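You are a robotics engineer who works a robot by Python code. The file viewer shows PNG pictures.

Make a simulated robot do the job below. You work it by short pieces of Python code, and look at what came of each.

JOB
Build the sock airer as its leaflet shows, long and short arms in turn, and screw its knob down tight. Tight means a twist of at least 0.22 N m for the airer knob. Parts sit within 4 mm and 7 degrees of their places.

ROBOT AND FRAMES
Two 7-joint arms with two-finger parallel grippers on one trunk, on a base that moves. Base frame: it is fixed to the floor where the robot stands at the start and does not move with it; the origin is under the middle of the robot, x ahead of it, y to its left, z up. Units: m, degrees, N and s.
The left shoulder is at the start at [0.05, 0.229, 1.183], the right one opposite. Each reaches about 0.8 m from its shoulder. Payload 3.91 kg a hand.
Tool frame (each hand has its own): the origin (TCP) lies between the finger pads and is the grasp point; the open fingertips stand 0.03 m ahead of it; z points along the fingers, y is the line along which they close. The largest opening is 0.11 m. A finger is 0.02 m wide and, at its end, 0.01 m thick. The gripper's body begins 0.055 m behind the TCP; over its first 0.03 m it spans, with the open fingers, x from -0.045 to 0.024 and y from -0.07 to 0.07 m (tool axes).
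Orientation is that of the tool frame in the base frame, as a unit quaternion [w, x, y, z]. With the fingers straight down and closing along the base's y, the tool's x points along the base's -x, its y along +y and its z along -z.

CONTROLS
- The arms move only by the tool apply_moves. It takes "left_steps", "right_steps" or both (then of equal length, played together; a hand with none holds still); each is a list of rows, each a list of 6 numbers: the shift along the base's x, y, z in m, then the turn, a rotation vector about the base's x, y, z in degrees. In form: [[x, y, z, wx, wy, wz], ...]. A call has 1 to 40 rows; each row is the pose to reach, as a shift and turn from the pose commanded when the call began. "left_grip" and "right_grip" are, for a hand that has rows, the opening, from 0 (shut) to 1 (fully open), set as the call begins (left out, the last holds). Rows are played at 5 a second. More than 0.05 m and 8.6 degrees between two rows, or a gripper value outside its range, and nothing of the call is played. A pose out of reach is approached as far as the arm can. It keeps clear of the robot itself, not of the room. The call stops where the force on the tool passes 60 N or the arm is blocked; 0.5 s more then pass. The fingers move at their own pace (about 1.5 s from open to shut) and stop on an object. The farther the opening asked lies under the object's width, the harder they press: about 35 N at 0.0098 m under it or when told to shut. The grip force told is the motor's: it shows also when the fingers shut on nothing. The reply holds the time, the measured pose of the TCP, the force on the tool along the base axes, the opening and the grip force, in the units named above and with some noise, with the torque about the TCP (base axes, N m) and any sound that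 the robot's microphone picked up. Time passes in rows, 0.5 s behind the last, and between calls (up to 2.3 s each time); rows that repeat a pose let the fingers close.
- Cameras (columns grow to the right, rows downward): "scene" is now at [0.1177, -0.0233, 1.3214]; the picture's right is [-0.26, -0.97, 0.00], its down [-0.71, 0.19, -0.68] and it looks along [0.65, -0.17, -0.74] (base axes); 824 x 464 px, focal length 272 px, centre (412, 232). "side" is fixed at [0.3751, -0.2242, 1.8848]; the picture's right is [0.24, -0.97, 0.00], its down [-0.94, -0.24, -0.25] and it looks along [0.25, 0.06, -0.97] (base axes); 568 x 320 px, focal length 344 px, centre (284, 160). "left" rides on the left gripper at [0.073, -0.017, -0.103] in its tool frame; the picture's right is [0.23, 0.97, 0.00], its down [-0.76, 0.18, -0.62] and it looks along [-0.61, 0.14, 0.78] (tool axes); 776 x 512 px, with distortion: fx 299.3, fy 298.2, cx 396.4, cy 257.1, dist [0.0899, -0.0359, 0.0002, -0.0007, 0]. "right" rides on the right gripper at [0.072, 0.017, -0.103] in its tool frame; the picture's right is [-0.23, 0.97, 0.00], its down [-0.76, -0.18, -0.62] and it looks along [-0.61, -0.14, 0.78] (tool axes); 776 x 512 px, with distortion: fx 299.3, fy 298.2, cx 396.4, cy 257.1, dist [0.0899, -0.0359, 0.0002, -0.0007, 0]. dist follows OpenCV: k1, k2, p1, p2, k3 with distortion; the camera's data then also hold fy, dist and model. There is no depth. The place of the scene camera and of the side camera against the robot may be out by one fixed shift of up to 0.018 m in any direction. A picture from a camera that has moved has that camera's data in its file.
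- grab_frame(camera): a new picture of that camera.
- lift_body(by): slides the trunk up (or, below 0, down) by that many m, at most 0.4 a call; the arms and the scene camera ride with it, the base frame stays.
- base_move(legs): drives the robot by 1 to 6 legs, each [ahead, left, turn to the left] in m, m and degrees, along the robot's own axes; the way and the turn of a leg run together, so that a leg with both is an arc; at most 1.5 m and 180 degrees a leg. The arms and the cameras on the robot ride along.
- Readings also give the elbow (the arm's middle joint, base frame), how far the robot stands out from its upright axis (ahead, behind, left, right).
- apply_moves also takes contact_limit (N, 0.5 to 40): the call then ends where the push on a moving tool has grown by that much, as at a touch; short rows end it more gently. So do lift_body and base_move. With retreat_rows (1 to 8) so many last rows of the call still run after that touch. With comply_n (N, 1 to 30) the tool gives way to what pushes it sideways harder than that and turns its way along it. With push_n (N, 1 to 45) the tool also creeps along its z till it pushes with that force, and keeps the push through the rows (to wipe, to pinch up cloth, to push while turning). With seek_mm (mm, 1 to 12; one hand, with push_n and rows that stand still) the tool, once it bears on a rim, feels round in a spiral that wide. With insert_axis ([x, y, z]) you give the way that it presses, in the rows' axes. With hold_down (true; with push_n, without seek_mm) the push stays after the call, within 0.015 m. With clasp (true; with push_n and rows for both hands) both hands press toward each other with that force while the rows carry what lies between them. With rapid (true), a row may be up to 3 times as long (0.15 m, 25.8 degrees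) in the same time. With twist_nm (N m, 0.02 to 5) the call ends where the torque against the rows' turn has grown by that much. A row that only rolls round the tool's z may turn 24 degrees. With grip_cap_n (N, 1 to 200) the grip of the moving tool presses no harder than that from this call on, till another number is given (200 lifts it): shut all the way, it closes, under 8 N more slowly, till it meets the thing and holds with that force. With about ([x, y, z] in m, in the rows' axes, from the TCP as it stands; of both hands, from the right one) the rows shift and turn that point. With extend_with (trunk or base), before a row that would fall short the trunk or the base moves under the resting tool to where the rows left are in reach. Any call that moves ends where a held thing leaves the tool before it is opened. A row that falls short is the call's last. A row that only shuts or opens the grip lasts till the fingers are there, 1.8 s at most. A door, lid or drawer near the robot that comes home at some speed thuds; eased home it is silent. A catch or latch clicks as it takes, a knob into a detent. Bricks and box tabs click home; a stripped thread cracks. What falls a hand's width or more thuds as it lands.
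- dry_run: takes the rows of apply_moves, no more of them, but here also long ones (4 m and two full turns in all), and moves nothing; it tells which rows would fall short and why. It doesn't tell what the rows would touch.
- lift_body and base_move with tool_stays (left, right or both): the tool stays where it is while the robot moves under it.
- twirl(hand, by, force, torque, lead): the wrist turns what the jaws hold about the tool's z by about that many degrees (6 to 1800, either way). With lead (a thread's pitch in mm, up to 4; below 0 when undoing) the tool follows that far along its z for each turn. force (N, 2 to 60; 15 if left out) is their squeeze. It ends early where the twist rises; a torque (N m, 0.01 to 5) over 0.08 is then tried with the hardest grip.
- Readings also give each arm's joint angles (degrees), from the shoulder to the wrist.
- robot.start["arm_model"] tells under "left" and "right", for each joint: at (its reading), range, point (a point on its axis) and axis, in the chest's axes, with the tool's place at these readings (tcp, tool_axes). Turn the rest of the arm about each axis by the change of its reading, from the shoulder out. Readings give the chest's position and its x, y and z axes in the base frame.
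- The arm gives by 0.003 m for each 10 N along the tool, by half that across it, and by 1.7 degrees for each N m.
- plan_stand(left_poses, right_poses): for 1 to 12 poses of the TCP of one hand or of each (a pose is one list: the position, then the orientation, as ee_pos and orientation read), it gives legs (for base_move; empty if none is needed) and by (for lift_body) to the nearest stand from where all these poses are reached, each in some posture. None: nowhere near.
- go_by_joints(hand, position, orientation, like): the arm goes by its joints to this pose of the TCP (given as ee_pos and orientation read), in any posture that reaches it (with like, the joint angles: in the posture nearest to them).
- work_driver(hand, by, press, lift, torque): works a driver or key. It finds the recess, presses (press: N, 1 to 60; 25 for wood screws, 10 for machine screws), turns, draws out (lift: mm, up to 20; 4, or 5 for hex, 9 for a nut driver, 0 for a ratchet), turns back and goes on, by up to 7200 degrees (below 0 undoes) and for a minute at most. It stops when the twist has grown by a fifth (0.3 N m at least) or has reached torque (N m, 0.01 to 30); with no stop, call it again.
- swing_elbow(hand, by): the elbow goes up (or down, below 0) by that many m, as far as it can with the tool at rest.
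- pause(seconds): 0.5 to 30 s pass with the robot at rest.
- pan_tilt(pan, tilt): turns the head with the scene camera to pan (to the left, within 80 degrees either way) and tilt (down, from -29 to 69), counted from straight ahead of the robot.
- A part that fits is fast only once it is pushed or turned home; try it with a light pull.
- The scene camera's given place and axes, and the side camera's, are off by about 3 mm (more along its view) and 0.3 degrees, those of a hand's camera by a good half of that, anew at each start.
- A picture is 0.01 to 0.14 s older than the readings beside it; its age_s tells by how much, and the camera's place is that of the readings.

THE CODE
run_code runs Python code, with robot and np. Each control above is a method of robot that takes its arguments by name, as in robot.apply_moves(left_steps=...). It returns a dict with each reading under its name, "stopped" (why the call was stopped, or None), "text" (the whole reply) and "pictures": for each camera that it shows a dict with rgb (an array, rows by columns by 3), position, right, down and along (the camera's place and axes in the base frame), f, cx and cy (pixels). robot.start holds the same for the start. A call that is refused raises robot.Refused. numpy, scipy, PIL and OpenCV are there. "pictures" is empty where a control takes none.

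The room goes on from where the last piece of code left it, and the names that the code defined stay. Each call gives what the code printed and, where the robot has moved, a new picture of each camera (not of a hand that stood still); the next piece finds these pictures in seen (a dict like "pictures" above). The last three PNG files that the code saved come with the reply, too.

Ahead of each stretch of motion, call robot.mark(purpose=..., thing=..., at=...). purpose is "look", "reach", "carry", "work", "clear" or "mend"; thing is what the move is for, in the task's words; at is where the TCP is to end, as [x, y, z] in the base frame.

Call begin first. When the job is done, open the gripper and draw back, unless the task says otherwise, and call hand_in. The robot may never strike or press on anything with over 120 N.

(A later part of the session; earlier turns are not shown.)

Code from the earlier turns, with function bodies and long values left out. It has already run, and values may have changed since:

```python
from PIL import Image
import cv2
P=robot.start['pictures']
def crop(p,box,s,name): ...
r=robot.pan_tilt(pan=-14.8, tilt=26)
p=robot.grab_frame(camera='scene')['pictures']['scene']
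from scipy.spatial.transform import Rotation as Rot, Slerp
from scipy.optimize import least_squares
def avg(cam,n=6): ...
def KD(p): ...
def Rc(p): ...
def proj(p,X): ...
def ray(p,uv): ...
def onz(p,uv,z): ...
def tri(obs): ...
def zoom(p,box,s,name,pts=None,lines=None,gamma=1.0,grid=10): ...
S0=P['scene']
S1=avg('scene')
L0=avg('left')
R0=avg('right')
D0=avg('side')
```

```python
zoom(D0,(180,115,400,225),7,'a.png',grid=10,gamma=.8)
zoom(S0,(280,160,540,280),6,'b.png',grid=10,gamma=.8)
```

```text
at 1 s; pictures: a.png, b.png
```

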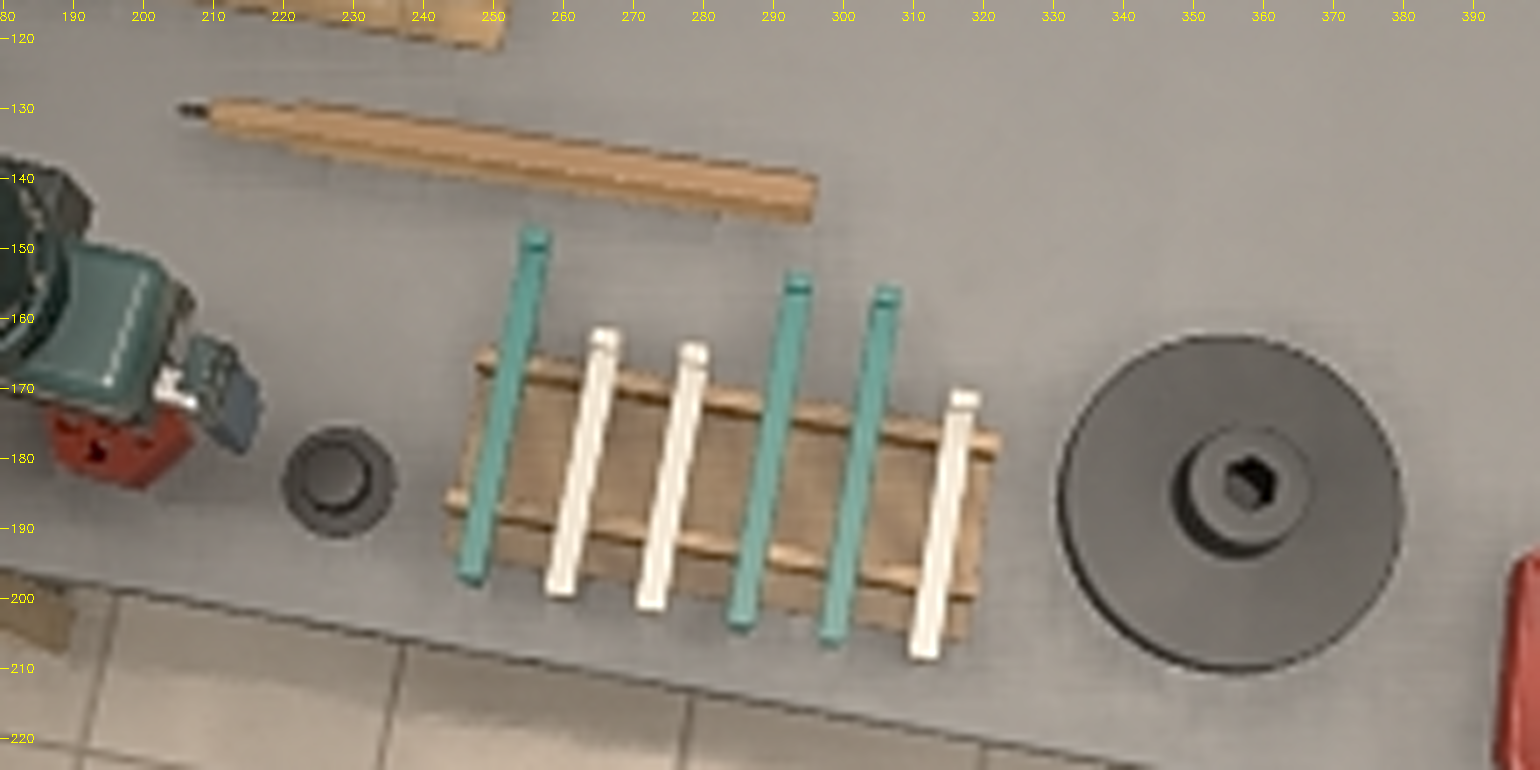

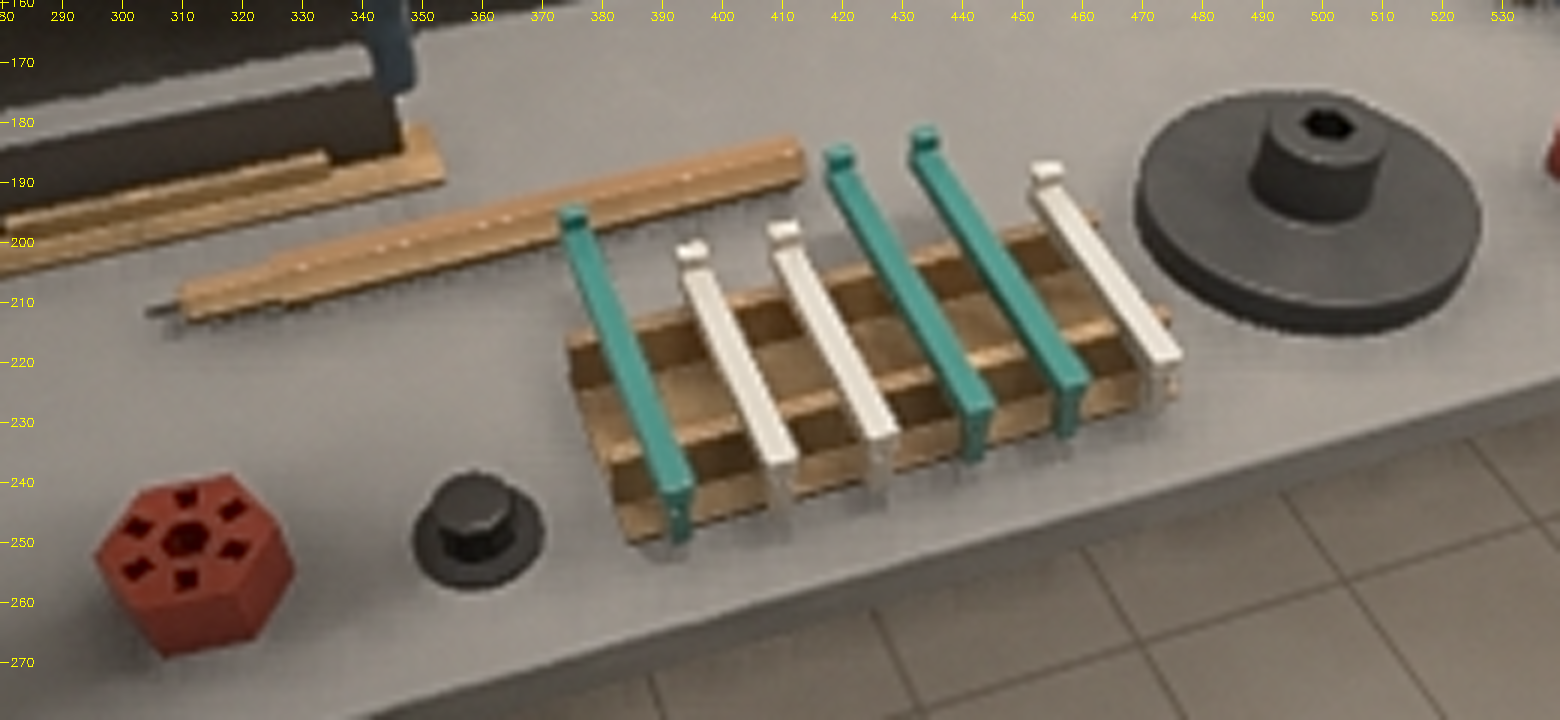

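```python
def Z(x0,y0,s): return lambda X,Y:np.array([x0+(X+.5)/s-.5,y0+(Y+.5)/s-.5])
zl=Z(0,0,4); zl2=Z(300,60,6); zr=Z(480,110,5); zr2=Z(370,200,9); zs=Z(270,280,6); zd=Z(180,115,7); z0=Z(280,160,6)
OBS={
'L':{'A1m':zl(989,227),'A1p':zl(1044,236),'A2m':zl(790,187),'A2p':zl(848,195),'A3m':zl(584,149),'A3p':zl(645,157),'A4m':zl(380,114),'A4p':zl(437,122),'A5m':zl(181,86),'A5p':zl(234,92),'A6m':zl(4,72),'A6p':zl(52,74),
 'T2':zl(913,709),'T3':zl(749,685),'T4':zl(635,801),'T5':zl(472,780),'T6':zl(226,610),'knob':zl2(243,322),'hub':zl2(805,492),'screw':zl2(690,1091),'plateP':zl(1162,297),
 'h0':zl2(772,598),'h1':zl2(876,567),'h2':zl2(913,460),'h3':zl2(841,378),'h4':zl2(731,413),'h5':zl2(700,524)},
'R':{'A1m':zr(1102,208),'A1p':zr(1160,192),'A2m':zr(893,263),'A2p':zr(951,247),'A3m':zr(693,316),'A3p':zr(750,301),'A4m':zr(502,368),'A4p':zr(555,355),'T1':zr(989,741),'T2':zr(852,663),'T6':zr(213,800),'knob':zr(1372,222),'base':zr2(581,744),'plateM':zr(61,452)},
'S1':{'A1p':zs(715,554),'A1m':zs(746,546),'A2p':zs(829,521),'A2m':zs(859,513),'A3p':zs(937,488),'A3m':zs(967,480),'A4p':zs(1039,454),'A4m':zs(1068,446),'A5p':zs(1139,424),'A5m':zs(1168,416),'A6p':zs(1236,396),'A6m':zs(1266,388),
 'T1':zs(628,219),'T2':zs(751,263),'T3':zs(846,239),'T4':zs(902,153),'T5':zs(987,134),'T6':zs(1112,171),'knob':zs(504,562),'hub':zs(185,615),'base':zs(1391,125),'screw':zs(178,329),'plateP':zs(673,611),'plateM':zs(1268,426),
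 'h0':zs(190,563),'h1':zs(133,600),'h2':zs(126,655),'h3':zs(178,669),'h4':zs(235,630),'h5':zs(240,577)},
'D':{'A1p':zd(457,580),'A1m':zd(484,584),'A2p':zd(546,593),'A2m':zd(574,597),'A3p':zd(636,607),'A3m':zd(664,611),'A4p':zd(726,627),'A4m':zd(753,631),'A5p':zd(818,642),'A5m':zd(845,646),'A6p':zd(909,656),'A6m':zd(937,660),
 'T1':zd(535,236),'T2':zd(605,336),'T3':zd(694,351),'T4':zd(798,279),'T5':zd(888,294),'T6':zd(964,399),'knob':zd(333,477),'base':zd(1250,482),'screw':zd(178,109)}}
CAM={'L':L0,'R':R0,'S1':S1,'D':D0}
def adj(p,d):
    q=dict(p); q['position']=p['position']+d[:3]; M=Rc(p)@Rot.from_rotvec(d[3:6]).as_matrix().T
    q['right'],q['down'],q['along']=M; return q
names=sorted({n for c in OBS for n in OBS[c]})
X0={n:tri([(CAM[c],OBS[c][n]) for c in OBS if n in OBS[c]])[0] for n in names}
cs=list(OBS)
def res(v):
    r=[]
    X=dict(zip(names,v[24:].reshape(-1,3)))
    for i,c in enumerate(cs):
        d=v[6*i:6*i+6]; q=adj(CAM[c],d)
        ns=list(OBS[c]); r+=list(((proj(q,[X[n] for n in ns])-np.array([OBS[c][n] for n in ns]))/.35).ravel())
        r+=list(d[:3]/(.0015 if c in 'LR' else .01))+list(d[3:]/np.radians(.2 if c in 'LR' else .3))
    return np.array(r)
s=least_squares(res,np.r_[np.zeros(24),np.array([X0[n] for n in names]).ravel()],x_scale=.001)
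print(np.sqrt(np.mean(s.fun**2)))
for i,c in enumerate(cs): print(c,s.x[6*i:6*i+3],np.degrees(s.x[6*i+3:6*i+6]))
CD={c:s.x[6*i:6*i+6] for i,c in enumerate(cs)}
XB=dict(zip(names,s.x[24:].reshape(-1,3)))
for n in names: print(n,XB[n])
Lc,Rcam,Sc,Dc=[adj(CAM[c],CD[c]) for c in cs]
```

```text
0.517554441829232
L [ 0.002  -0.0002  0.0003] [ 0.1994 -0.1233  0.1376]
R [-0.0017  0.0002  0.0003] [-0.1229 -0.035  -0.0108]
S1 [-0.0088 -0.0007 -0.0177] [-0.0972  0.2233  0.1503]
D [-0.0067 -0.0003 -0.0094] [-0.0541  0.3212  0.0901]
A1m [ 0.482  -0.0862  0.8604]
A1p [ 0.481  -0.0754  0.8602]
A2m [ 0.485  -0.1252  0.8603]
A2p [ 0.4838 -0.1142  0.8602]
A3m [ 0.4881 -0.1641  0.8605]
A3p [ 0.4869 -0.1528  0.8604]
A4m [ 0.4913 -0.2028  0.8603]
A4p [ 0.4903 -0.1918  0.8606]
A5m [ 0.4942 -0.2414  0.8607]
A5p [ 0.493  -0.2299  0.8617]
A6m [ 0.497  -0.2809  0.8604]
A6p [ 0.496  -0.2687  0.8611]
T1 [ 0.6325 -0.068   0.8673]
T2 [ 0.5946 -0.1108  0.8693]
T3 [ 0.5979 -0.1496  0.8697]
T4 [ 0.6407 -0.1851  0.8696]
T5 [ 0.644  -0.2243  0.8694]
T6 [ 0.607  -0.2665  0.8696]
base [ 0.6009 -0.3922  0.8724]
h0 [0.5355 0.0938 0.8425]
h1 [0.5256 0.1106 0.8431]
h2 [0.5065 0.1106 0.8426]
h3 [0.4962 0.0936 0.8443]
h4 [0.506  0.0771 0.8434]
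h5 [0.5254 0.077  0.8432]
hub [0.5158 0.0937 0.8431]
knob [ 0.5119 -0.0073  0.8402]
plateM [ 0.5117 -0.294   0.8215]
plateP [ 0.4944 -0.0617  0.8187]
screw [0.6611 0.1135 0.8247]
at 1 s; pictures: none, as the robot has not moved
```

```python
def rect(p,c,z,half,name=None,ppm=10,gamma=.8,lines=None,halfx=None,grid=10):
    # view from above: up = +x, left = +y
    hx=halfx or half
    W=int(2*half*1000*ppm);H=int(2*hx*1000*ppm)
    jj,ii=np.meshgrid(np.arange(W),np.arange(H))
    X=np.stack([c[0]+hx-ii.ravel()/ppm/1000,c[1]+half-jj.ravel()/ppm/1000,np.full(W*H,z)],1)
    uv=proj(p,X).reshape(H,W,2).astype(np.float32)
    a=cv2.remap(p['rgb'].astype(np.float32),uv[...,0],uv[...,1],cv2.INTER_CUBIC)
    a=(255*(np.clip(a,0,255)/255)**gamma).astype(np.uint8).copy()
    f=lambda q:(int((c[1]+half-q[1])*1000*ppm*16),int((c[0]+hx-q[0])*1000*ppm*16))
    for k in range(int(np.ceil((c[1]-half)*1000/grid)),int((c[1]+half)*1000/grid)+1):
        Xp=f((0,k*grid/1000))[0]//16; cv2.line(a,(Xp,0),(Xp,8),(255,255,0),1); cv2.putText(a,str(k*grid),(Xp-14,20),0,.4,(255,255,0),1)
    for k in range(int(np.ceil((c[0]-hx)*1000/grid)),int((c[0]+hx)*1000/grid)+1):
        Y=f((k*grid/1000,0))[1]//16; cv2.line(a,(0,Y),(8,Y),(255,255,0),1); cv2.putText(a,str(k*grid),(10,Y+4),0,.4,(255,255,0),1)
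    if lines is not None:
        for L in lines:
            for i in range(len(L)-1): cv2.line(a,f(L[i]),f(L[i+1]),(0,255,0),1,cv2.LINE_AA,4)
    if name: Image.fromarray(a).save(name)
    return a
a=np.hstack([rect(q,XB['base'],XB['base'][2],.03,gamma=.6,ppm=9) for q in (Rcam,Sc,Dc)]); Image.fromarray(a).save('a.png')
a=np.hstack([rect(Lc,XB['hub'],XB['hub'][2],.04),rect(Lc,XB['knob'],XB['knob'][2],.04)]); Image.fromarray(a).save('b.png')
a=np.vstack([rect(q,[.68,-.03],.8345,.16,ppm=5,halfx=.04,grid=20) for q in (Lc,Rcam,Sc,Dc)]); Image.fromarray(a).save('c.png')
```

```text
at 1 s; pictures: a.png, b.png, c.png
```

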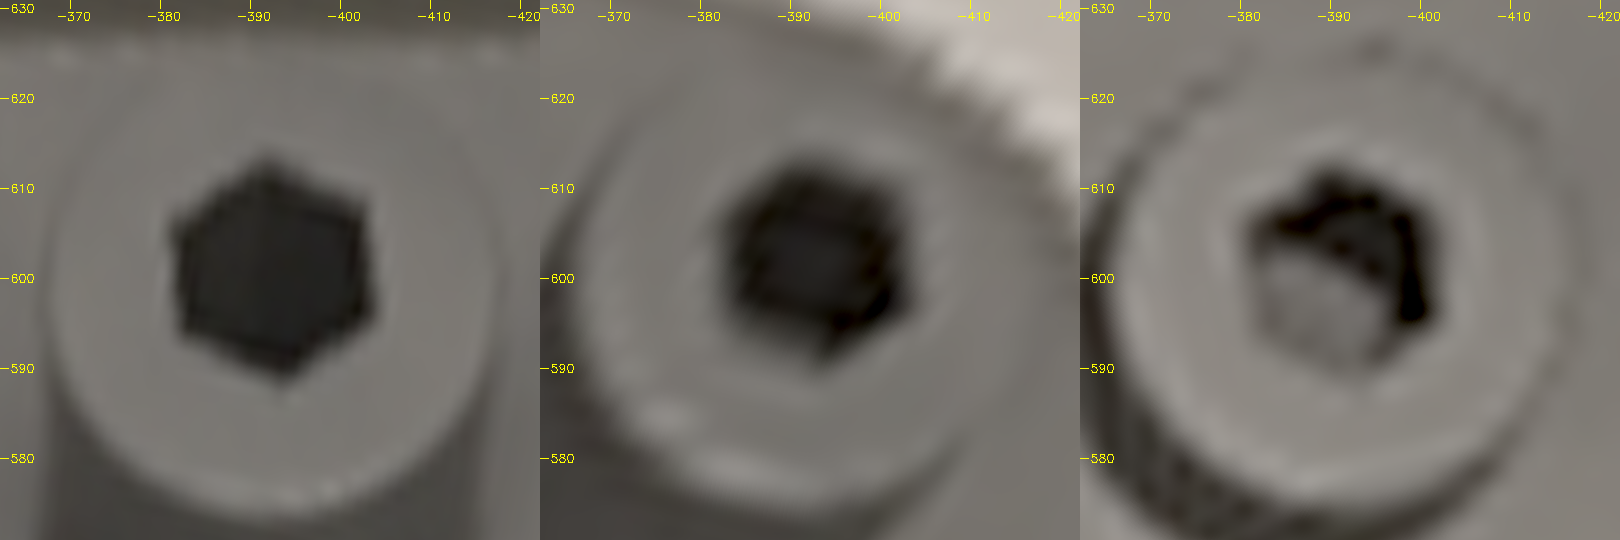

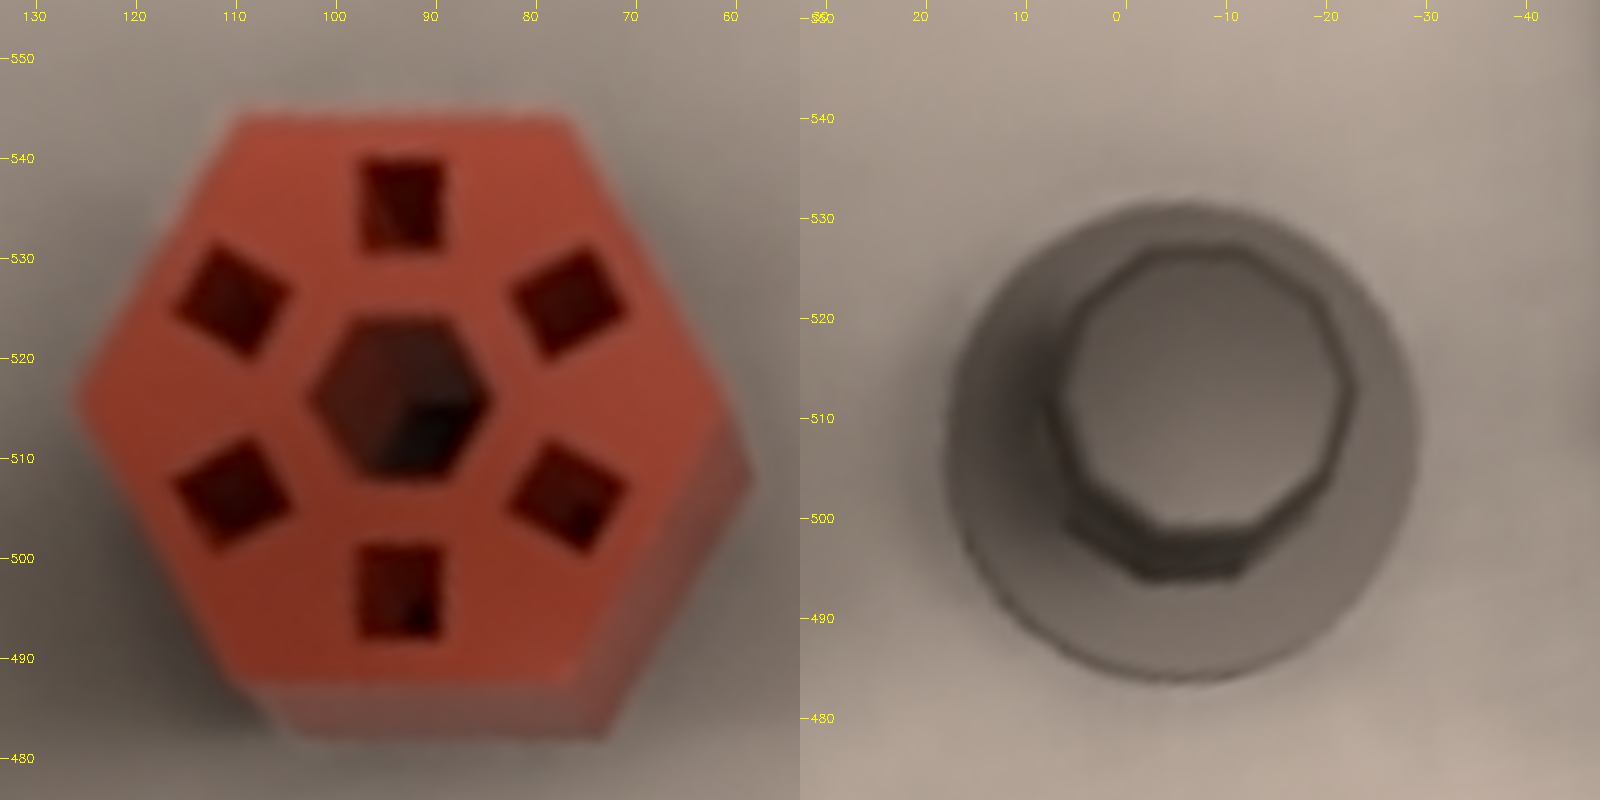

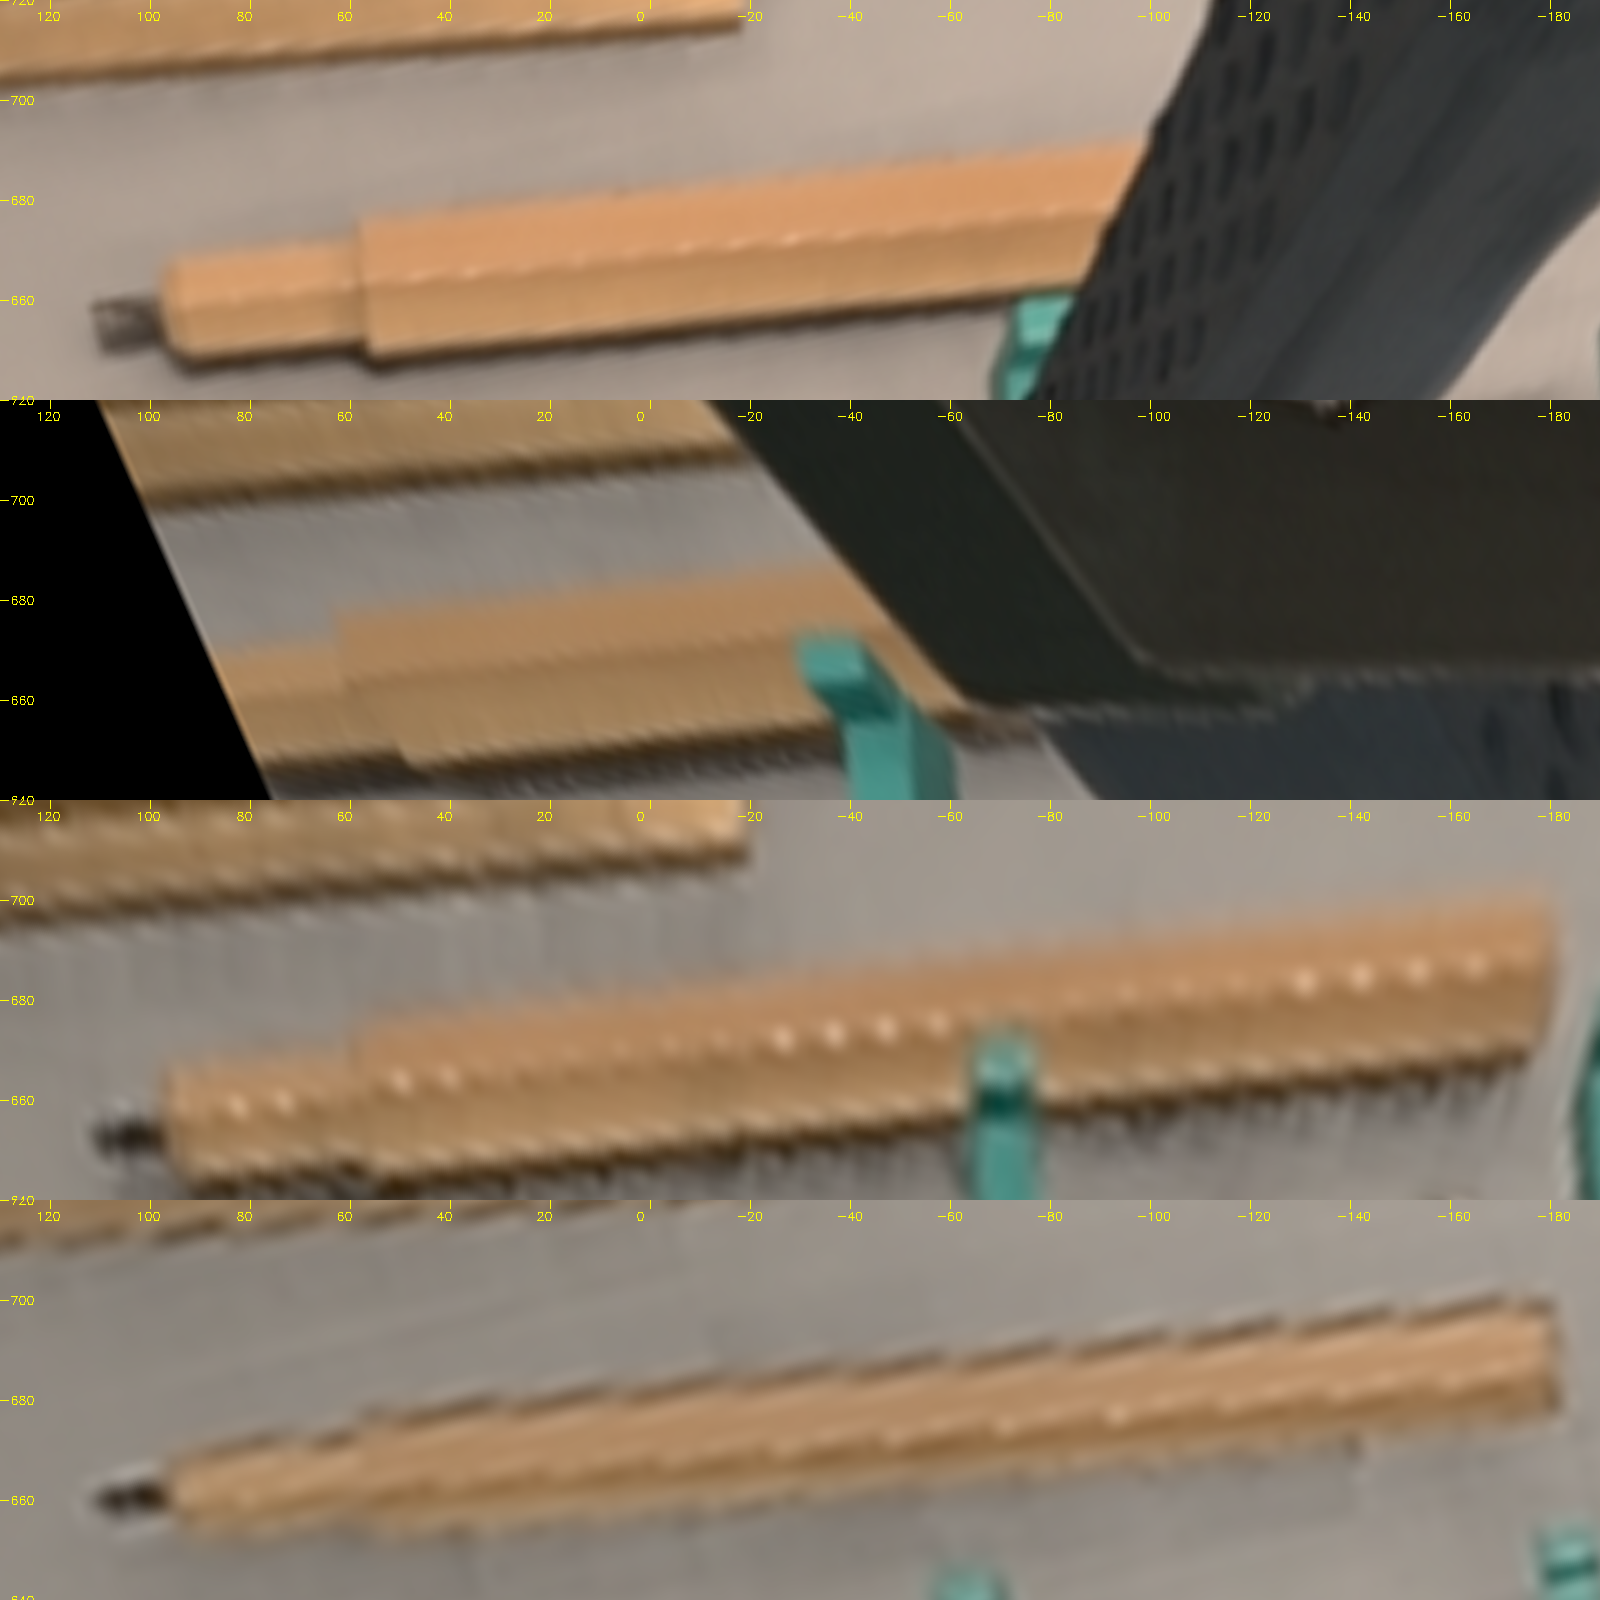

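```python
zoom(S1,(430,170,620,340),6,'a.png',gamma=.8)
zoom(D0,(380,60,520,240),6,'b.png',gamma=.8)
def Rdown(yaw): return Rot.from_euler('z',yaw,degrees=True)*Rot.from_matrix(np.diag([-1.,1,-1]))
def Rside(h):
    z=np.array([np.cos(np.radians(h)),np.sin(np.radians(h)),0]); x=np.array([0,0,1.]); return Rot.from_matrix(np.c_[x,np.cross(z,x),z])
def wq(R): q=R.as_quat(); return [float(q[3]),float(q[0]),float(q[1]),float(q[2])]
def qR(q): return Rot.from_quat([q[1],q[2],q[3],q[0]])
def pose(p,R): return [float(a) for a in p]+wq(R)
u=lambda h:np.array([np.cos(np.radians(h)),np.sin(np.radians(h)),0])
B=np.array([.601,-.392,0])
Lp=[pose([.516,.094,.85],Rdown(30)),pose(B+[0,0,1.18],Rdown(65)),pose([.505,-.08,.88],Rdown(5)),pose([.51,-.157,.88],Rdown(5))]+[pose(B+.04*u(h)+[0,0,1.17],Rdown(h)) for h in (34.5,94.5,154.5)]
Rp=[pose([.681,-.06,.845],Rdown(-84.7)),pose(B-.022*u(34.5)+[0,0,.95],Rside(34.5)),pose(B-.022*u(34.5)+[0,0,1.03],Rside(34.5)),pose([.515,-.195,.88],Rdown(5)),pose([.52,-.273,.88],Rdown(5))]+[pose(B+.04*u(h)+[0,0,1.17],Rdown(h)) for h in (-25.5,-85.5,-145.5)]
print(robot.plan_stand(left_poses=Lp,right_poses=Rp))
print('table edge',onz(Dc,[zd(0,566),zd(1150,765)],.813))
print('wheels',onz(Dc,[[180,270],[250,287]],.2))
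```

```text
{'stopped': None, 'text': 'legs: None\nby: None', 'legs': None, 'by': None, 'pictures': {}}
table edge [[ 0.4412  0.1295  0.813 ]
 [ 0.4816 -0.3833  0.813 ]]
wheels [[ 0.1521  0.2204  0.2   ]
 [ 0.1605 -0.1153  0.2   ]]
at 1 s; pictures: scene, side, a.png, b.png
```

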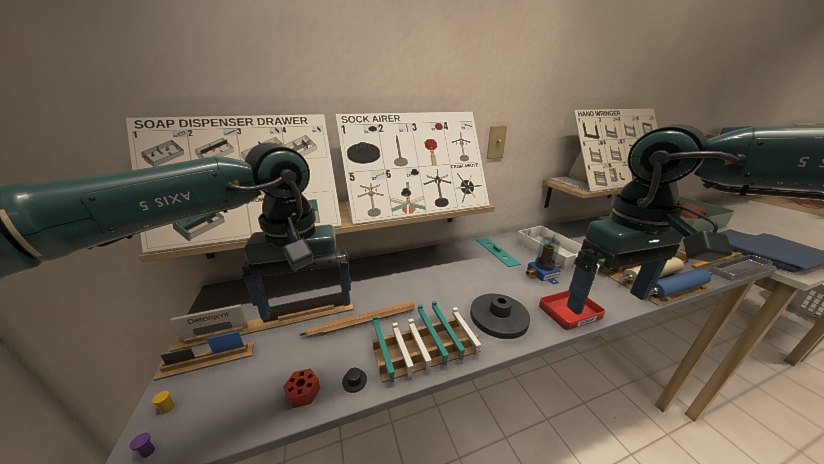

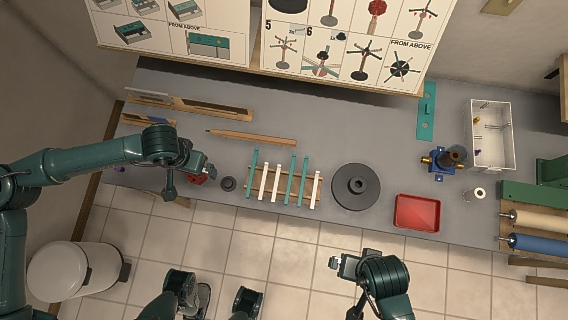

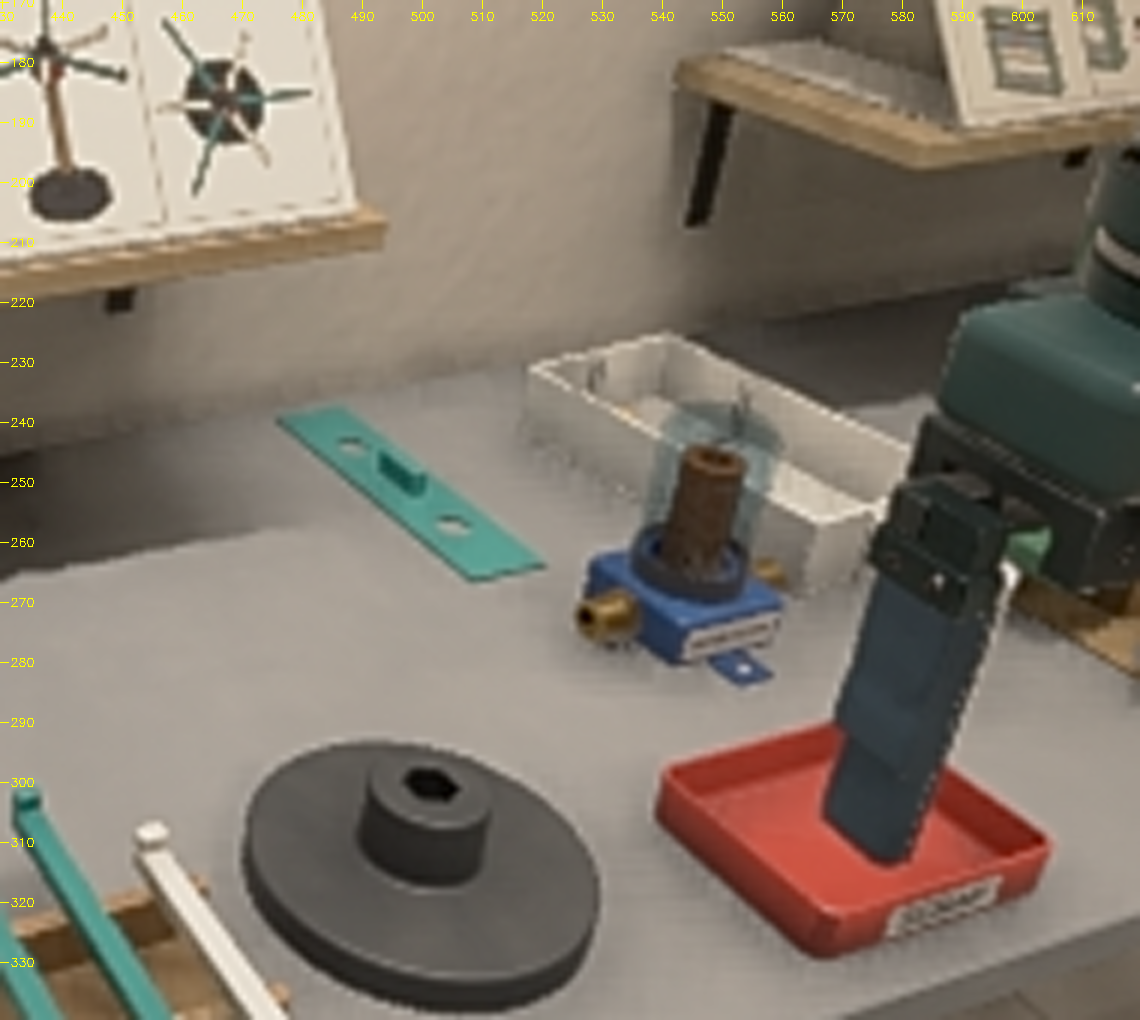

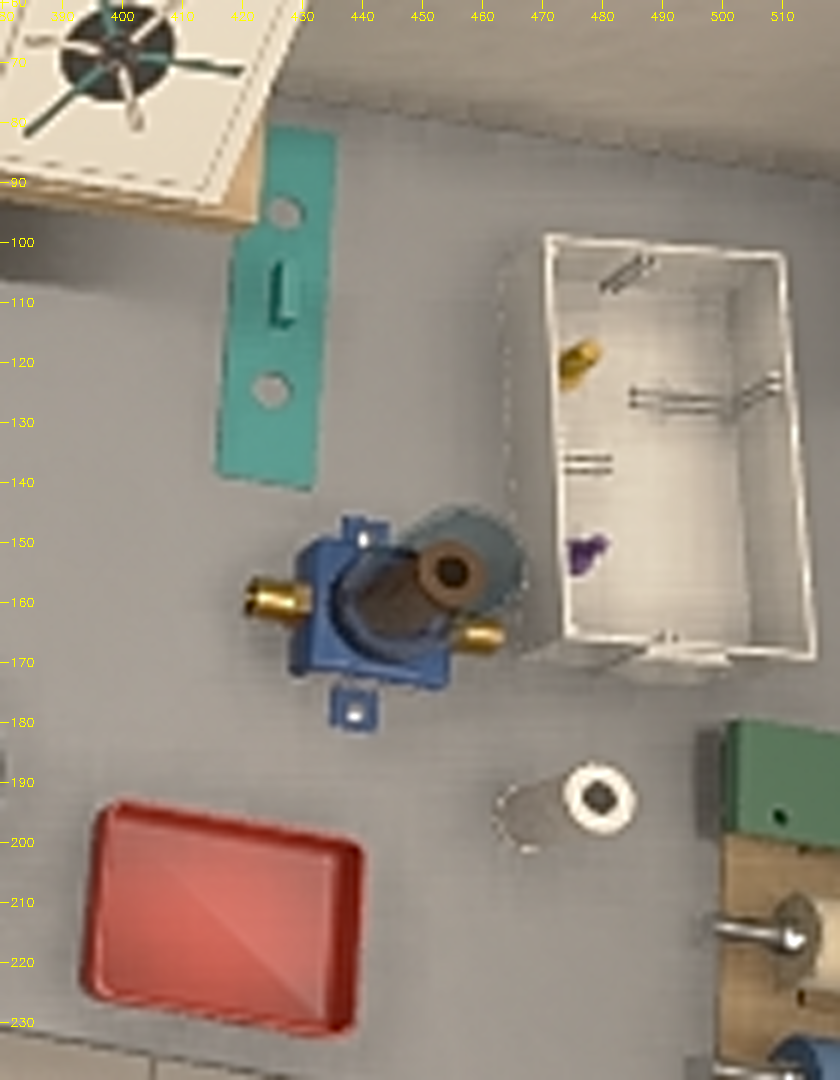

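```python
za=Z(430,170,6); zb=Z(380,60,6)
print('shelf corner',tri([(Sc,za(387,218)),(Dc,zb(257,216))]))
print('leaflet low corner',tri([(Sc,za(357,208)),(Dc,zb(219,204))]))
print('valve top',tri([(Sc,za(712,461)),(Dc,zb(452,572))]))
print('leaflet low left',tri([(Sc,np.array([353.3,223.5])),(Dc,np.array([260.,67.5]))]))
AM=robot.start['arm_model']
def fk(h,q,full=False):
    m=AM[h]; R=np.eye(3); t=np.zeros(3); pts=[]
    for i in range(7):
        a=np.array(m['axis'][i]); a=a/np.linalg.norm(a); p=np.array(m['point'][i]); pts.append(R@p+t)
        Ri=cv2.Rodrigues(a*np.radians(q[i]-m['at'][i]))[0]
        t=t+R@(p-Ri@p); R=R@Ri
    T=R@np.array(m['tcp'])+t; RT=R@np.array(m['tool_axes']).T
    return (T,RT,pts) if full else (T,RT)
for h in ('left','right'):
    q=list(AM[h]['at'])
    for e in (2,10,20,30,40,144):
        q[3]=e; pts=fk(h,q,True)[2]; print(h,e,np.linalg.norm(pts[5]-pts[1]))
def dist(h,po,st):
    w=np.array(po[:3])-.19*qR(po[3:]).apply([0,0,1])
    sh=np.array([st[0],st[1],st[3]])+Rot.from_euler('z',st[2],degrees=True).apply([.05,.229 if h=='left' else -.229,0])
    return np.linalg.norm(w-sh)
for st in ([.18,-.22,0,1.2],[.2,-.2,0,1.2],[.22,-.22,0,1.22],[.2,-.25,0,1.22]):
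    print(st,np.round([dist('left',p,st) for p in Lp],3),np.round([dist('right',p,st) for p in Rp],3))
for nm,kw in (('L',dict(left_poses=Lp)),('R',dict(right_poses=Rp)),('Rpole',dict(right_poses=Rp[:3])),('rest',dict(left_poses=Lp,right_poses=Rp[3:]))):
    print(nm,robot.plan_stand(**kw)['text'])
```

```text
shelf corner (array([ 0.8362, -0.4819,  1.0379]), [array([0.2, 0. ]), array([-0.2, -0.2])])
leaflet low corner (array([ 0.8333, -0.4622,  1.0463]), [array([0.3, 0.1]), array([-0.3, -0.3])])
valve top (array([ 0.7403, -0.635 ,  0.923 ]), [array([0.4, 0.1]), array([-0.3, -0.4])])
leaflet low left (array([ 0.8095, -0.045 ,  1.0382]), [array([0.1, 0. ]), array([-0.1, -0. ])])
left 2 0.6105428030555055
left 10 0.6111099990217663
left 20 0.6076344057084009
left 30 0.5995356306284633
left 40 0.5868753633296236
left 144 0.22681461149387105
right 2 0.6105639510138051
right 10 0.6111299337333439
right 20 0.607652671007818
right 30 0.5995520682785093
right 40 0.5868898282191154
right 144 0.22680285283897564
[0.18, -0.22, 0, 1.2] [0.339 0.572 0.317 0.351 0.576 0.54  0.534] [0.618 0.324 0.267 0.403 0.363 0.439 0.407 0.376]
[0.2, -0.2, 0, 1.2] [0.317 0.574 0.306 0.345 0.576 0.54  0.536] [0.591 0.317 0.259 0.377 0.338 0.419 0.389 0.356]
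[0.22, -0.22, 0, 1.22] [0.316 0.541 0.293 0.328 0.543 0.507 0.504] [0.595 0.318 0.254 0.383 0.341 0.395 0.363 0.331]
[0.2, -0.25, 0, 1.22] [0.341 0.532 0.302 0.33  0.537 0.5   0.494] [0.629 0.324 0.261 0.416 0.371 0.418 0.384 0.353]
L legs: [[0.225, -0.3, 0.0]]
by: 0.1
R legs: [[0.225, 0.0, 0.0]]
by: 0.0
Rpole legs: [[0.225, 0.0, 0.0]]
by: 0.0
rest legs: [[0.225, -0.3, 0.0]]
by: 0.1
at 1 s; pictures: scene, side
```

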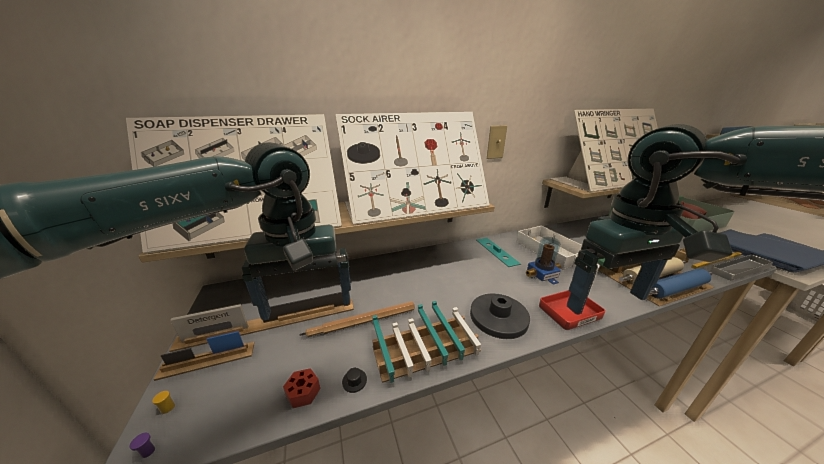

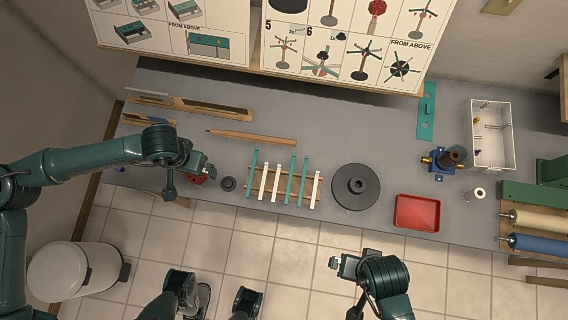

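```python
ST={'r':r}
def cur(h): r=ST['r']; return np.array(r[h+'_ee_pos']),qR(r[h+'_orientation'])
def yawof(R): x=R.apply([-1,0,0]); return np.degrees(np.arctan2(x[1],x[0]))
def show(r,hs=('left','right')):
    ST['r']={**ST['r'],**{k:v for k,v in r.items() if k!='pictures'}}
    known=set(robot.start)
    print('t',r.get('time'),'stopped',r['stopped'],{k:v for k,v in r.items() if k not in known},'chest',r.get('chest position'))
    for h in hs:
        if h+'_ee_pos' in r:
            R=qR(r[h+'_orientation'])
            print(' ',h,r[h+'_ee_pos'],'yaw %.1f'%yawof(R),'z',R.apply([0,0,1]),'F',r[h+'_force'],'T',r[h+'_ft_torque'],'w',r[h+'_width'],'g',r[h+'_gripper_force'],'q',r[h+'_joint angles'],'el',r[h+'_elbow'])
    return r
from scipy.ndimage import gaussian_filter1d
def dense(p0,R0,wps,blend=.02):
    # wps: list of (pos,Rot); returns samples evenly spaced in "rows" cost
    Ps=[p0]; Qs=[R0]
    for p,R in wps:
        p=np.array(p,float); a=(R*Qs[-1].inv()).as_rotvec(); pa=Ps[-1]; Ra=Qs[-1]
        n=max(2,int(np.ceil(max(np.linalg.norm(p-pa)/.001,np.degrees(np.linalg.norm(a))/.2))))
        for t in np.linspace(0,1,n+1)[1:]: Ps.append(pa+(p-pa)*t); Qs.append(Rot.from_rotvec(a*t)*Ra)
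    Ps=np.array(Ps); Q=np.array([q.as_quat() for q in Qs])
    for i in range(1,len(Q)):
        if Q[i]@Q[i-1]<0: Q[i]*=-1
    A=np.c_[Ps,Q]
    if blend and len(wps)>1:
        sg=blend*1000/2; k=min(len(A)-1,int(4*sg)+1)
        E=np.vstack([2*A[0]-A[k:0:-1],A,2*A[-1]-A[-2:-k-2:-1]]); A2=gaussian_filter1d(E,sg,axis=0,radius=k)[k:-k]; A2[0]=A[0];A2[-1]=A[-1]; A=A2
    return A[:,:3],Rot.from_quat(A[:,3:])
def cost(D,v,w):
    P_,R_=D; return np.r_[0,np.cumsum(np.maximum(np.linalg.norm(np.diff(P_,axis=0),axis=1)/v,np.degrees((R_[1:]*R_[:-1].inv()).magnitude())/w)+1e-9)]
def prof(N):
    wgt=np.minimum(1,np.minimum((np.arange(N)+.8)/2.3,(N-np.arange(N)-.3)/2.5)); return wgt
def nrows(c):
    N=2
    while prof(N).sum()<c*prof(N).max(): N+=1
    return N
def torows(D,c,N):
    P_,R_=D; w=prof(N); s=np.cumsum(w)/w.sum()*c[-1]; s[-1]=c[-1]
    p=np.stack([np.interp(s,c,P_[:,i]) for i in range(3)],1); R=Slerp(c,R_)(s)
    rv=(R*R_[0].inv()).as_rotvec()
    for i in range(1,N):
        if np.linalg.norm(rv[i]-rv[i-1])>np.pi: rv[i]*=1-2*np.pi/np.linalg.norm(rv[i])
    return np.c_[p-P_[0],np.degrees(rv)]
def plan(v=.04,w=8.2,blend=.02,**hw):
    Ds={h:dense(*cur(h),wps,blend) for h,wps in hw.items() if wps}
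    cs={h:cost(Ds[h],v,w) for h in Ds}; N=nrows(max(c[-1] for c in cs.values()))
    return {h+'_steps':torows(Ds[h],cs[h],N).round(5).tolist() for h in Ds}
def move(left=None,right=None,v=.04,w=8.2,blend=.02,dry=False,**kw):
    a=plan(v,w,blend,left=left,right=right)
    if dry: print(len(list(a.values())[0]),'rows:',robot.dry_run(**a)['text']); return
    return show(robot.apply_moves(**a,**kw),[h for h,x in (('left',left),('right',right)) if x])
def shifted(ps,st): return [[p[0]-st[0]-.003,p[1]-st[1],p[2]-st[2]]+p[3:] for p in ps]
Rp2=[pose(B-.022*u(94.5)+[0,0,z],Rside(94.5)) for z in (.95,1.04)]+Rp[3:]
for st in ([.19,-.29,.08],[.18,-.29,.08],[.17,-.30,.08],[.2,-.3,.08]):
    print(st,robot.plan_stand(left_poses=shifted(Lp,st),right_poses=shifted(Rp2,st))['text'])
for st in ([.18,-.1,0],[.18,-.07,0],[.18,-.13,0]):
    print(st,robot.plan_stand(left_poses=shifted([pose(*cur('left'))],st),right_poses=shifted([pose([.679,-.04,.845],Rdown(-84.7))],st))['text'])
```

```text
[0.19, -0.29, 0.08] legs: [[0.075, 0.0, 0.0]]
by: 0.0
[0.18, -0.29, 0.08] legs: [[0.075, 0.0, 0.0]]
by: 0.0
[0.17, -0.3, 0.08] legs: [[0.075, 0.0, 0.0]]
by: 0.0
[0.2, -0.3, 0.08] legs: []
by: 0.0
[0.18, -0.1, 0] legs: [[0.075, 0.0, 0.0]]
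by: -0.1
[0.18, -0.07, 0] legs: [[0.0, 0.0, 15.0]]
by: 0.0
[0.18, -0.13, 0] legs: [[0.075, 0.0, 0.0]]
by: -0.1
at 1 s; pictures: scene, side
```

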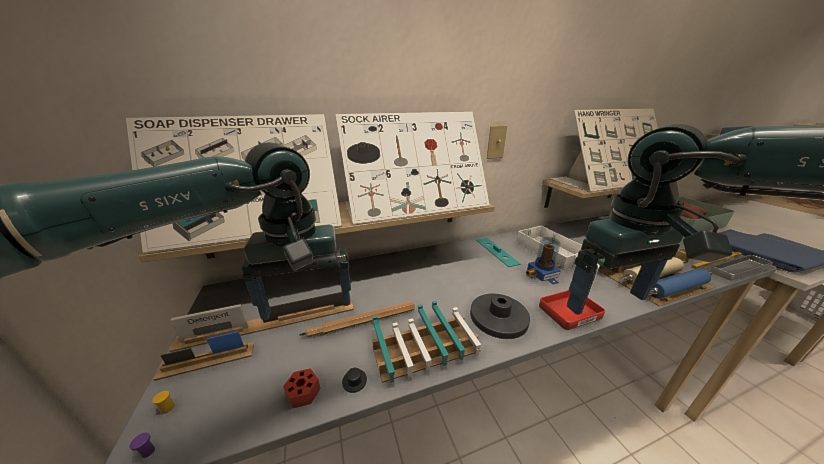

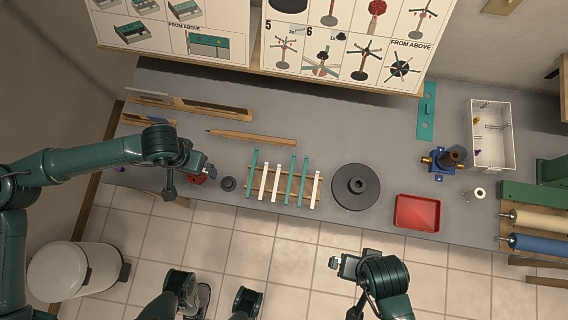

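```python
def dr(h,wps,st):
    p0,R0=cur(h); rows=[]
    for p,R in wps:
        rows.append(list(np.array(p)-[st[0]+.003,st[1],st[2]]-p0)+list(np.degrees((R*R0.inv()).as_rotvec())))
    return robot.dry_run(**{h+'_steps':rows})['text']
for st in ([.18,-.1,0],[.2,-.07,0],[.2,-.04,0],[.2,0,0],[.15,0,0]):
    print(st,dr('right',[([.679,-.04,.9],Rdown(-84.7)),([.679,-.04,.845],Rdown(-84.7))],st))
    print('   ',robot.plan_stand(right_poses=shifted([pose([.679,-.04,.845],Rdown(-84.7))],st))['text'].replace('\n',' '))
    print('   L',dr('left',[cur('left')],st))
```

```text
[0.18, -0.1, 0] right hand would fall short: row 1, 2 (row 1: joint 1, 2 at its end (1 is at the shoulder); short by 0.223 m and 37.0 degrees; the last pose is in reach with the trunk moved by 0.05 m; with extend_with the robot looks for a place from which the rows are in reach)
    legs: [[0.075, 0.075, 0.0]] by: 0.0
   L every row is in reach
[0.2, -0.07, 0] right hand would fall short: row 1, 2 (row 1: joint 1, 2 at its end (1 is at the shoulder); short by 0.19 m and 33.0 degrees; the last pose is in reach with the trunk moved by 0.05 m; with extend_with the robot looks for a place from which the rows are in reach)
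    legs: [[0.075, 0.0, 0.0]] by: 0.0
   L every row is in reach
[0.2, -0.04, 0] right hand would fall short: row 1, 2 (row 1: joint 1, 2 at its end (1 is at the shoulder); short by 0.164 m and 30.0 degrees; the last pose is in reach with the trunk moved by 0.05 m; with extend_with the robot looks for a place from which the rows are in reach)
    legs: [[0.075, 0.0, 0.0]] by: 0.0
   L every row is in reach
[0.2, 0, 0] right hand would fall short: row 1, 2 (row 1: joint 1, 2 at its end (1 is at the shoulder); short by 0.131 m and 26.0 degrees; the last pose is in reach with the trunk moved by 0.05 m; with extend_with the robot looks for a place from which the rows are in reach)
    legs: [[0.075, 0.0, 0.0]] by: 0.0
   L every row is in reach
[0.15, 0, 0] right hand would fall short: row 1, 2 (row 1: joint 1, 2 at its end (1 is at the shoulder); short by 0.154 m and 29.0 degrees; the last pose is in reach with the trunk moved by 0.05 m; with extend_with the robot looks for a place from which the rows are in reach)
    legs: [[0.075, 0.0, 0.0]] by: 0.0
   L every row is in reach
at 1 s; pictures: scene, side
```

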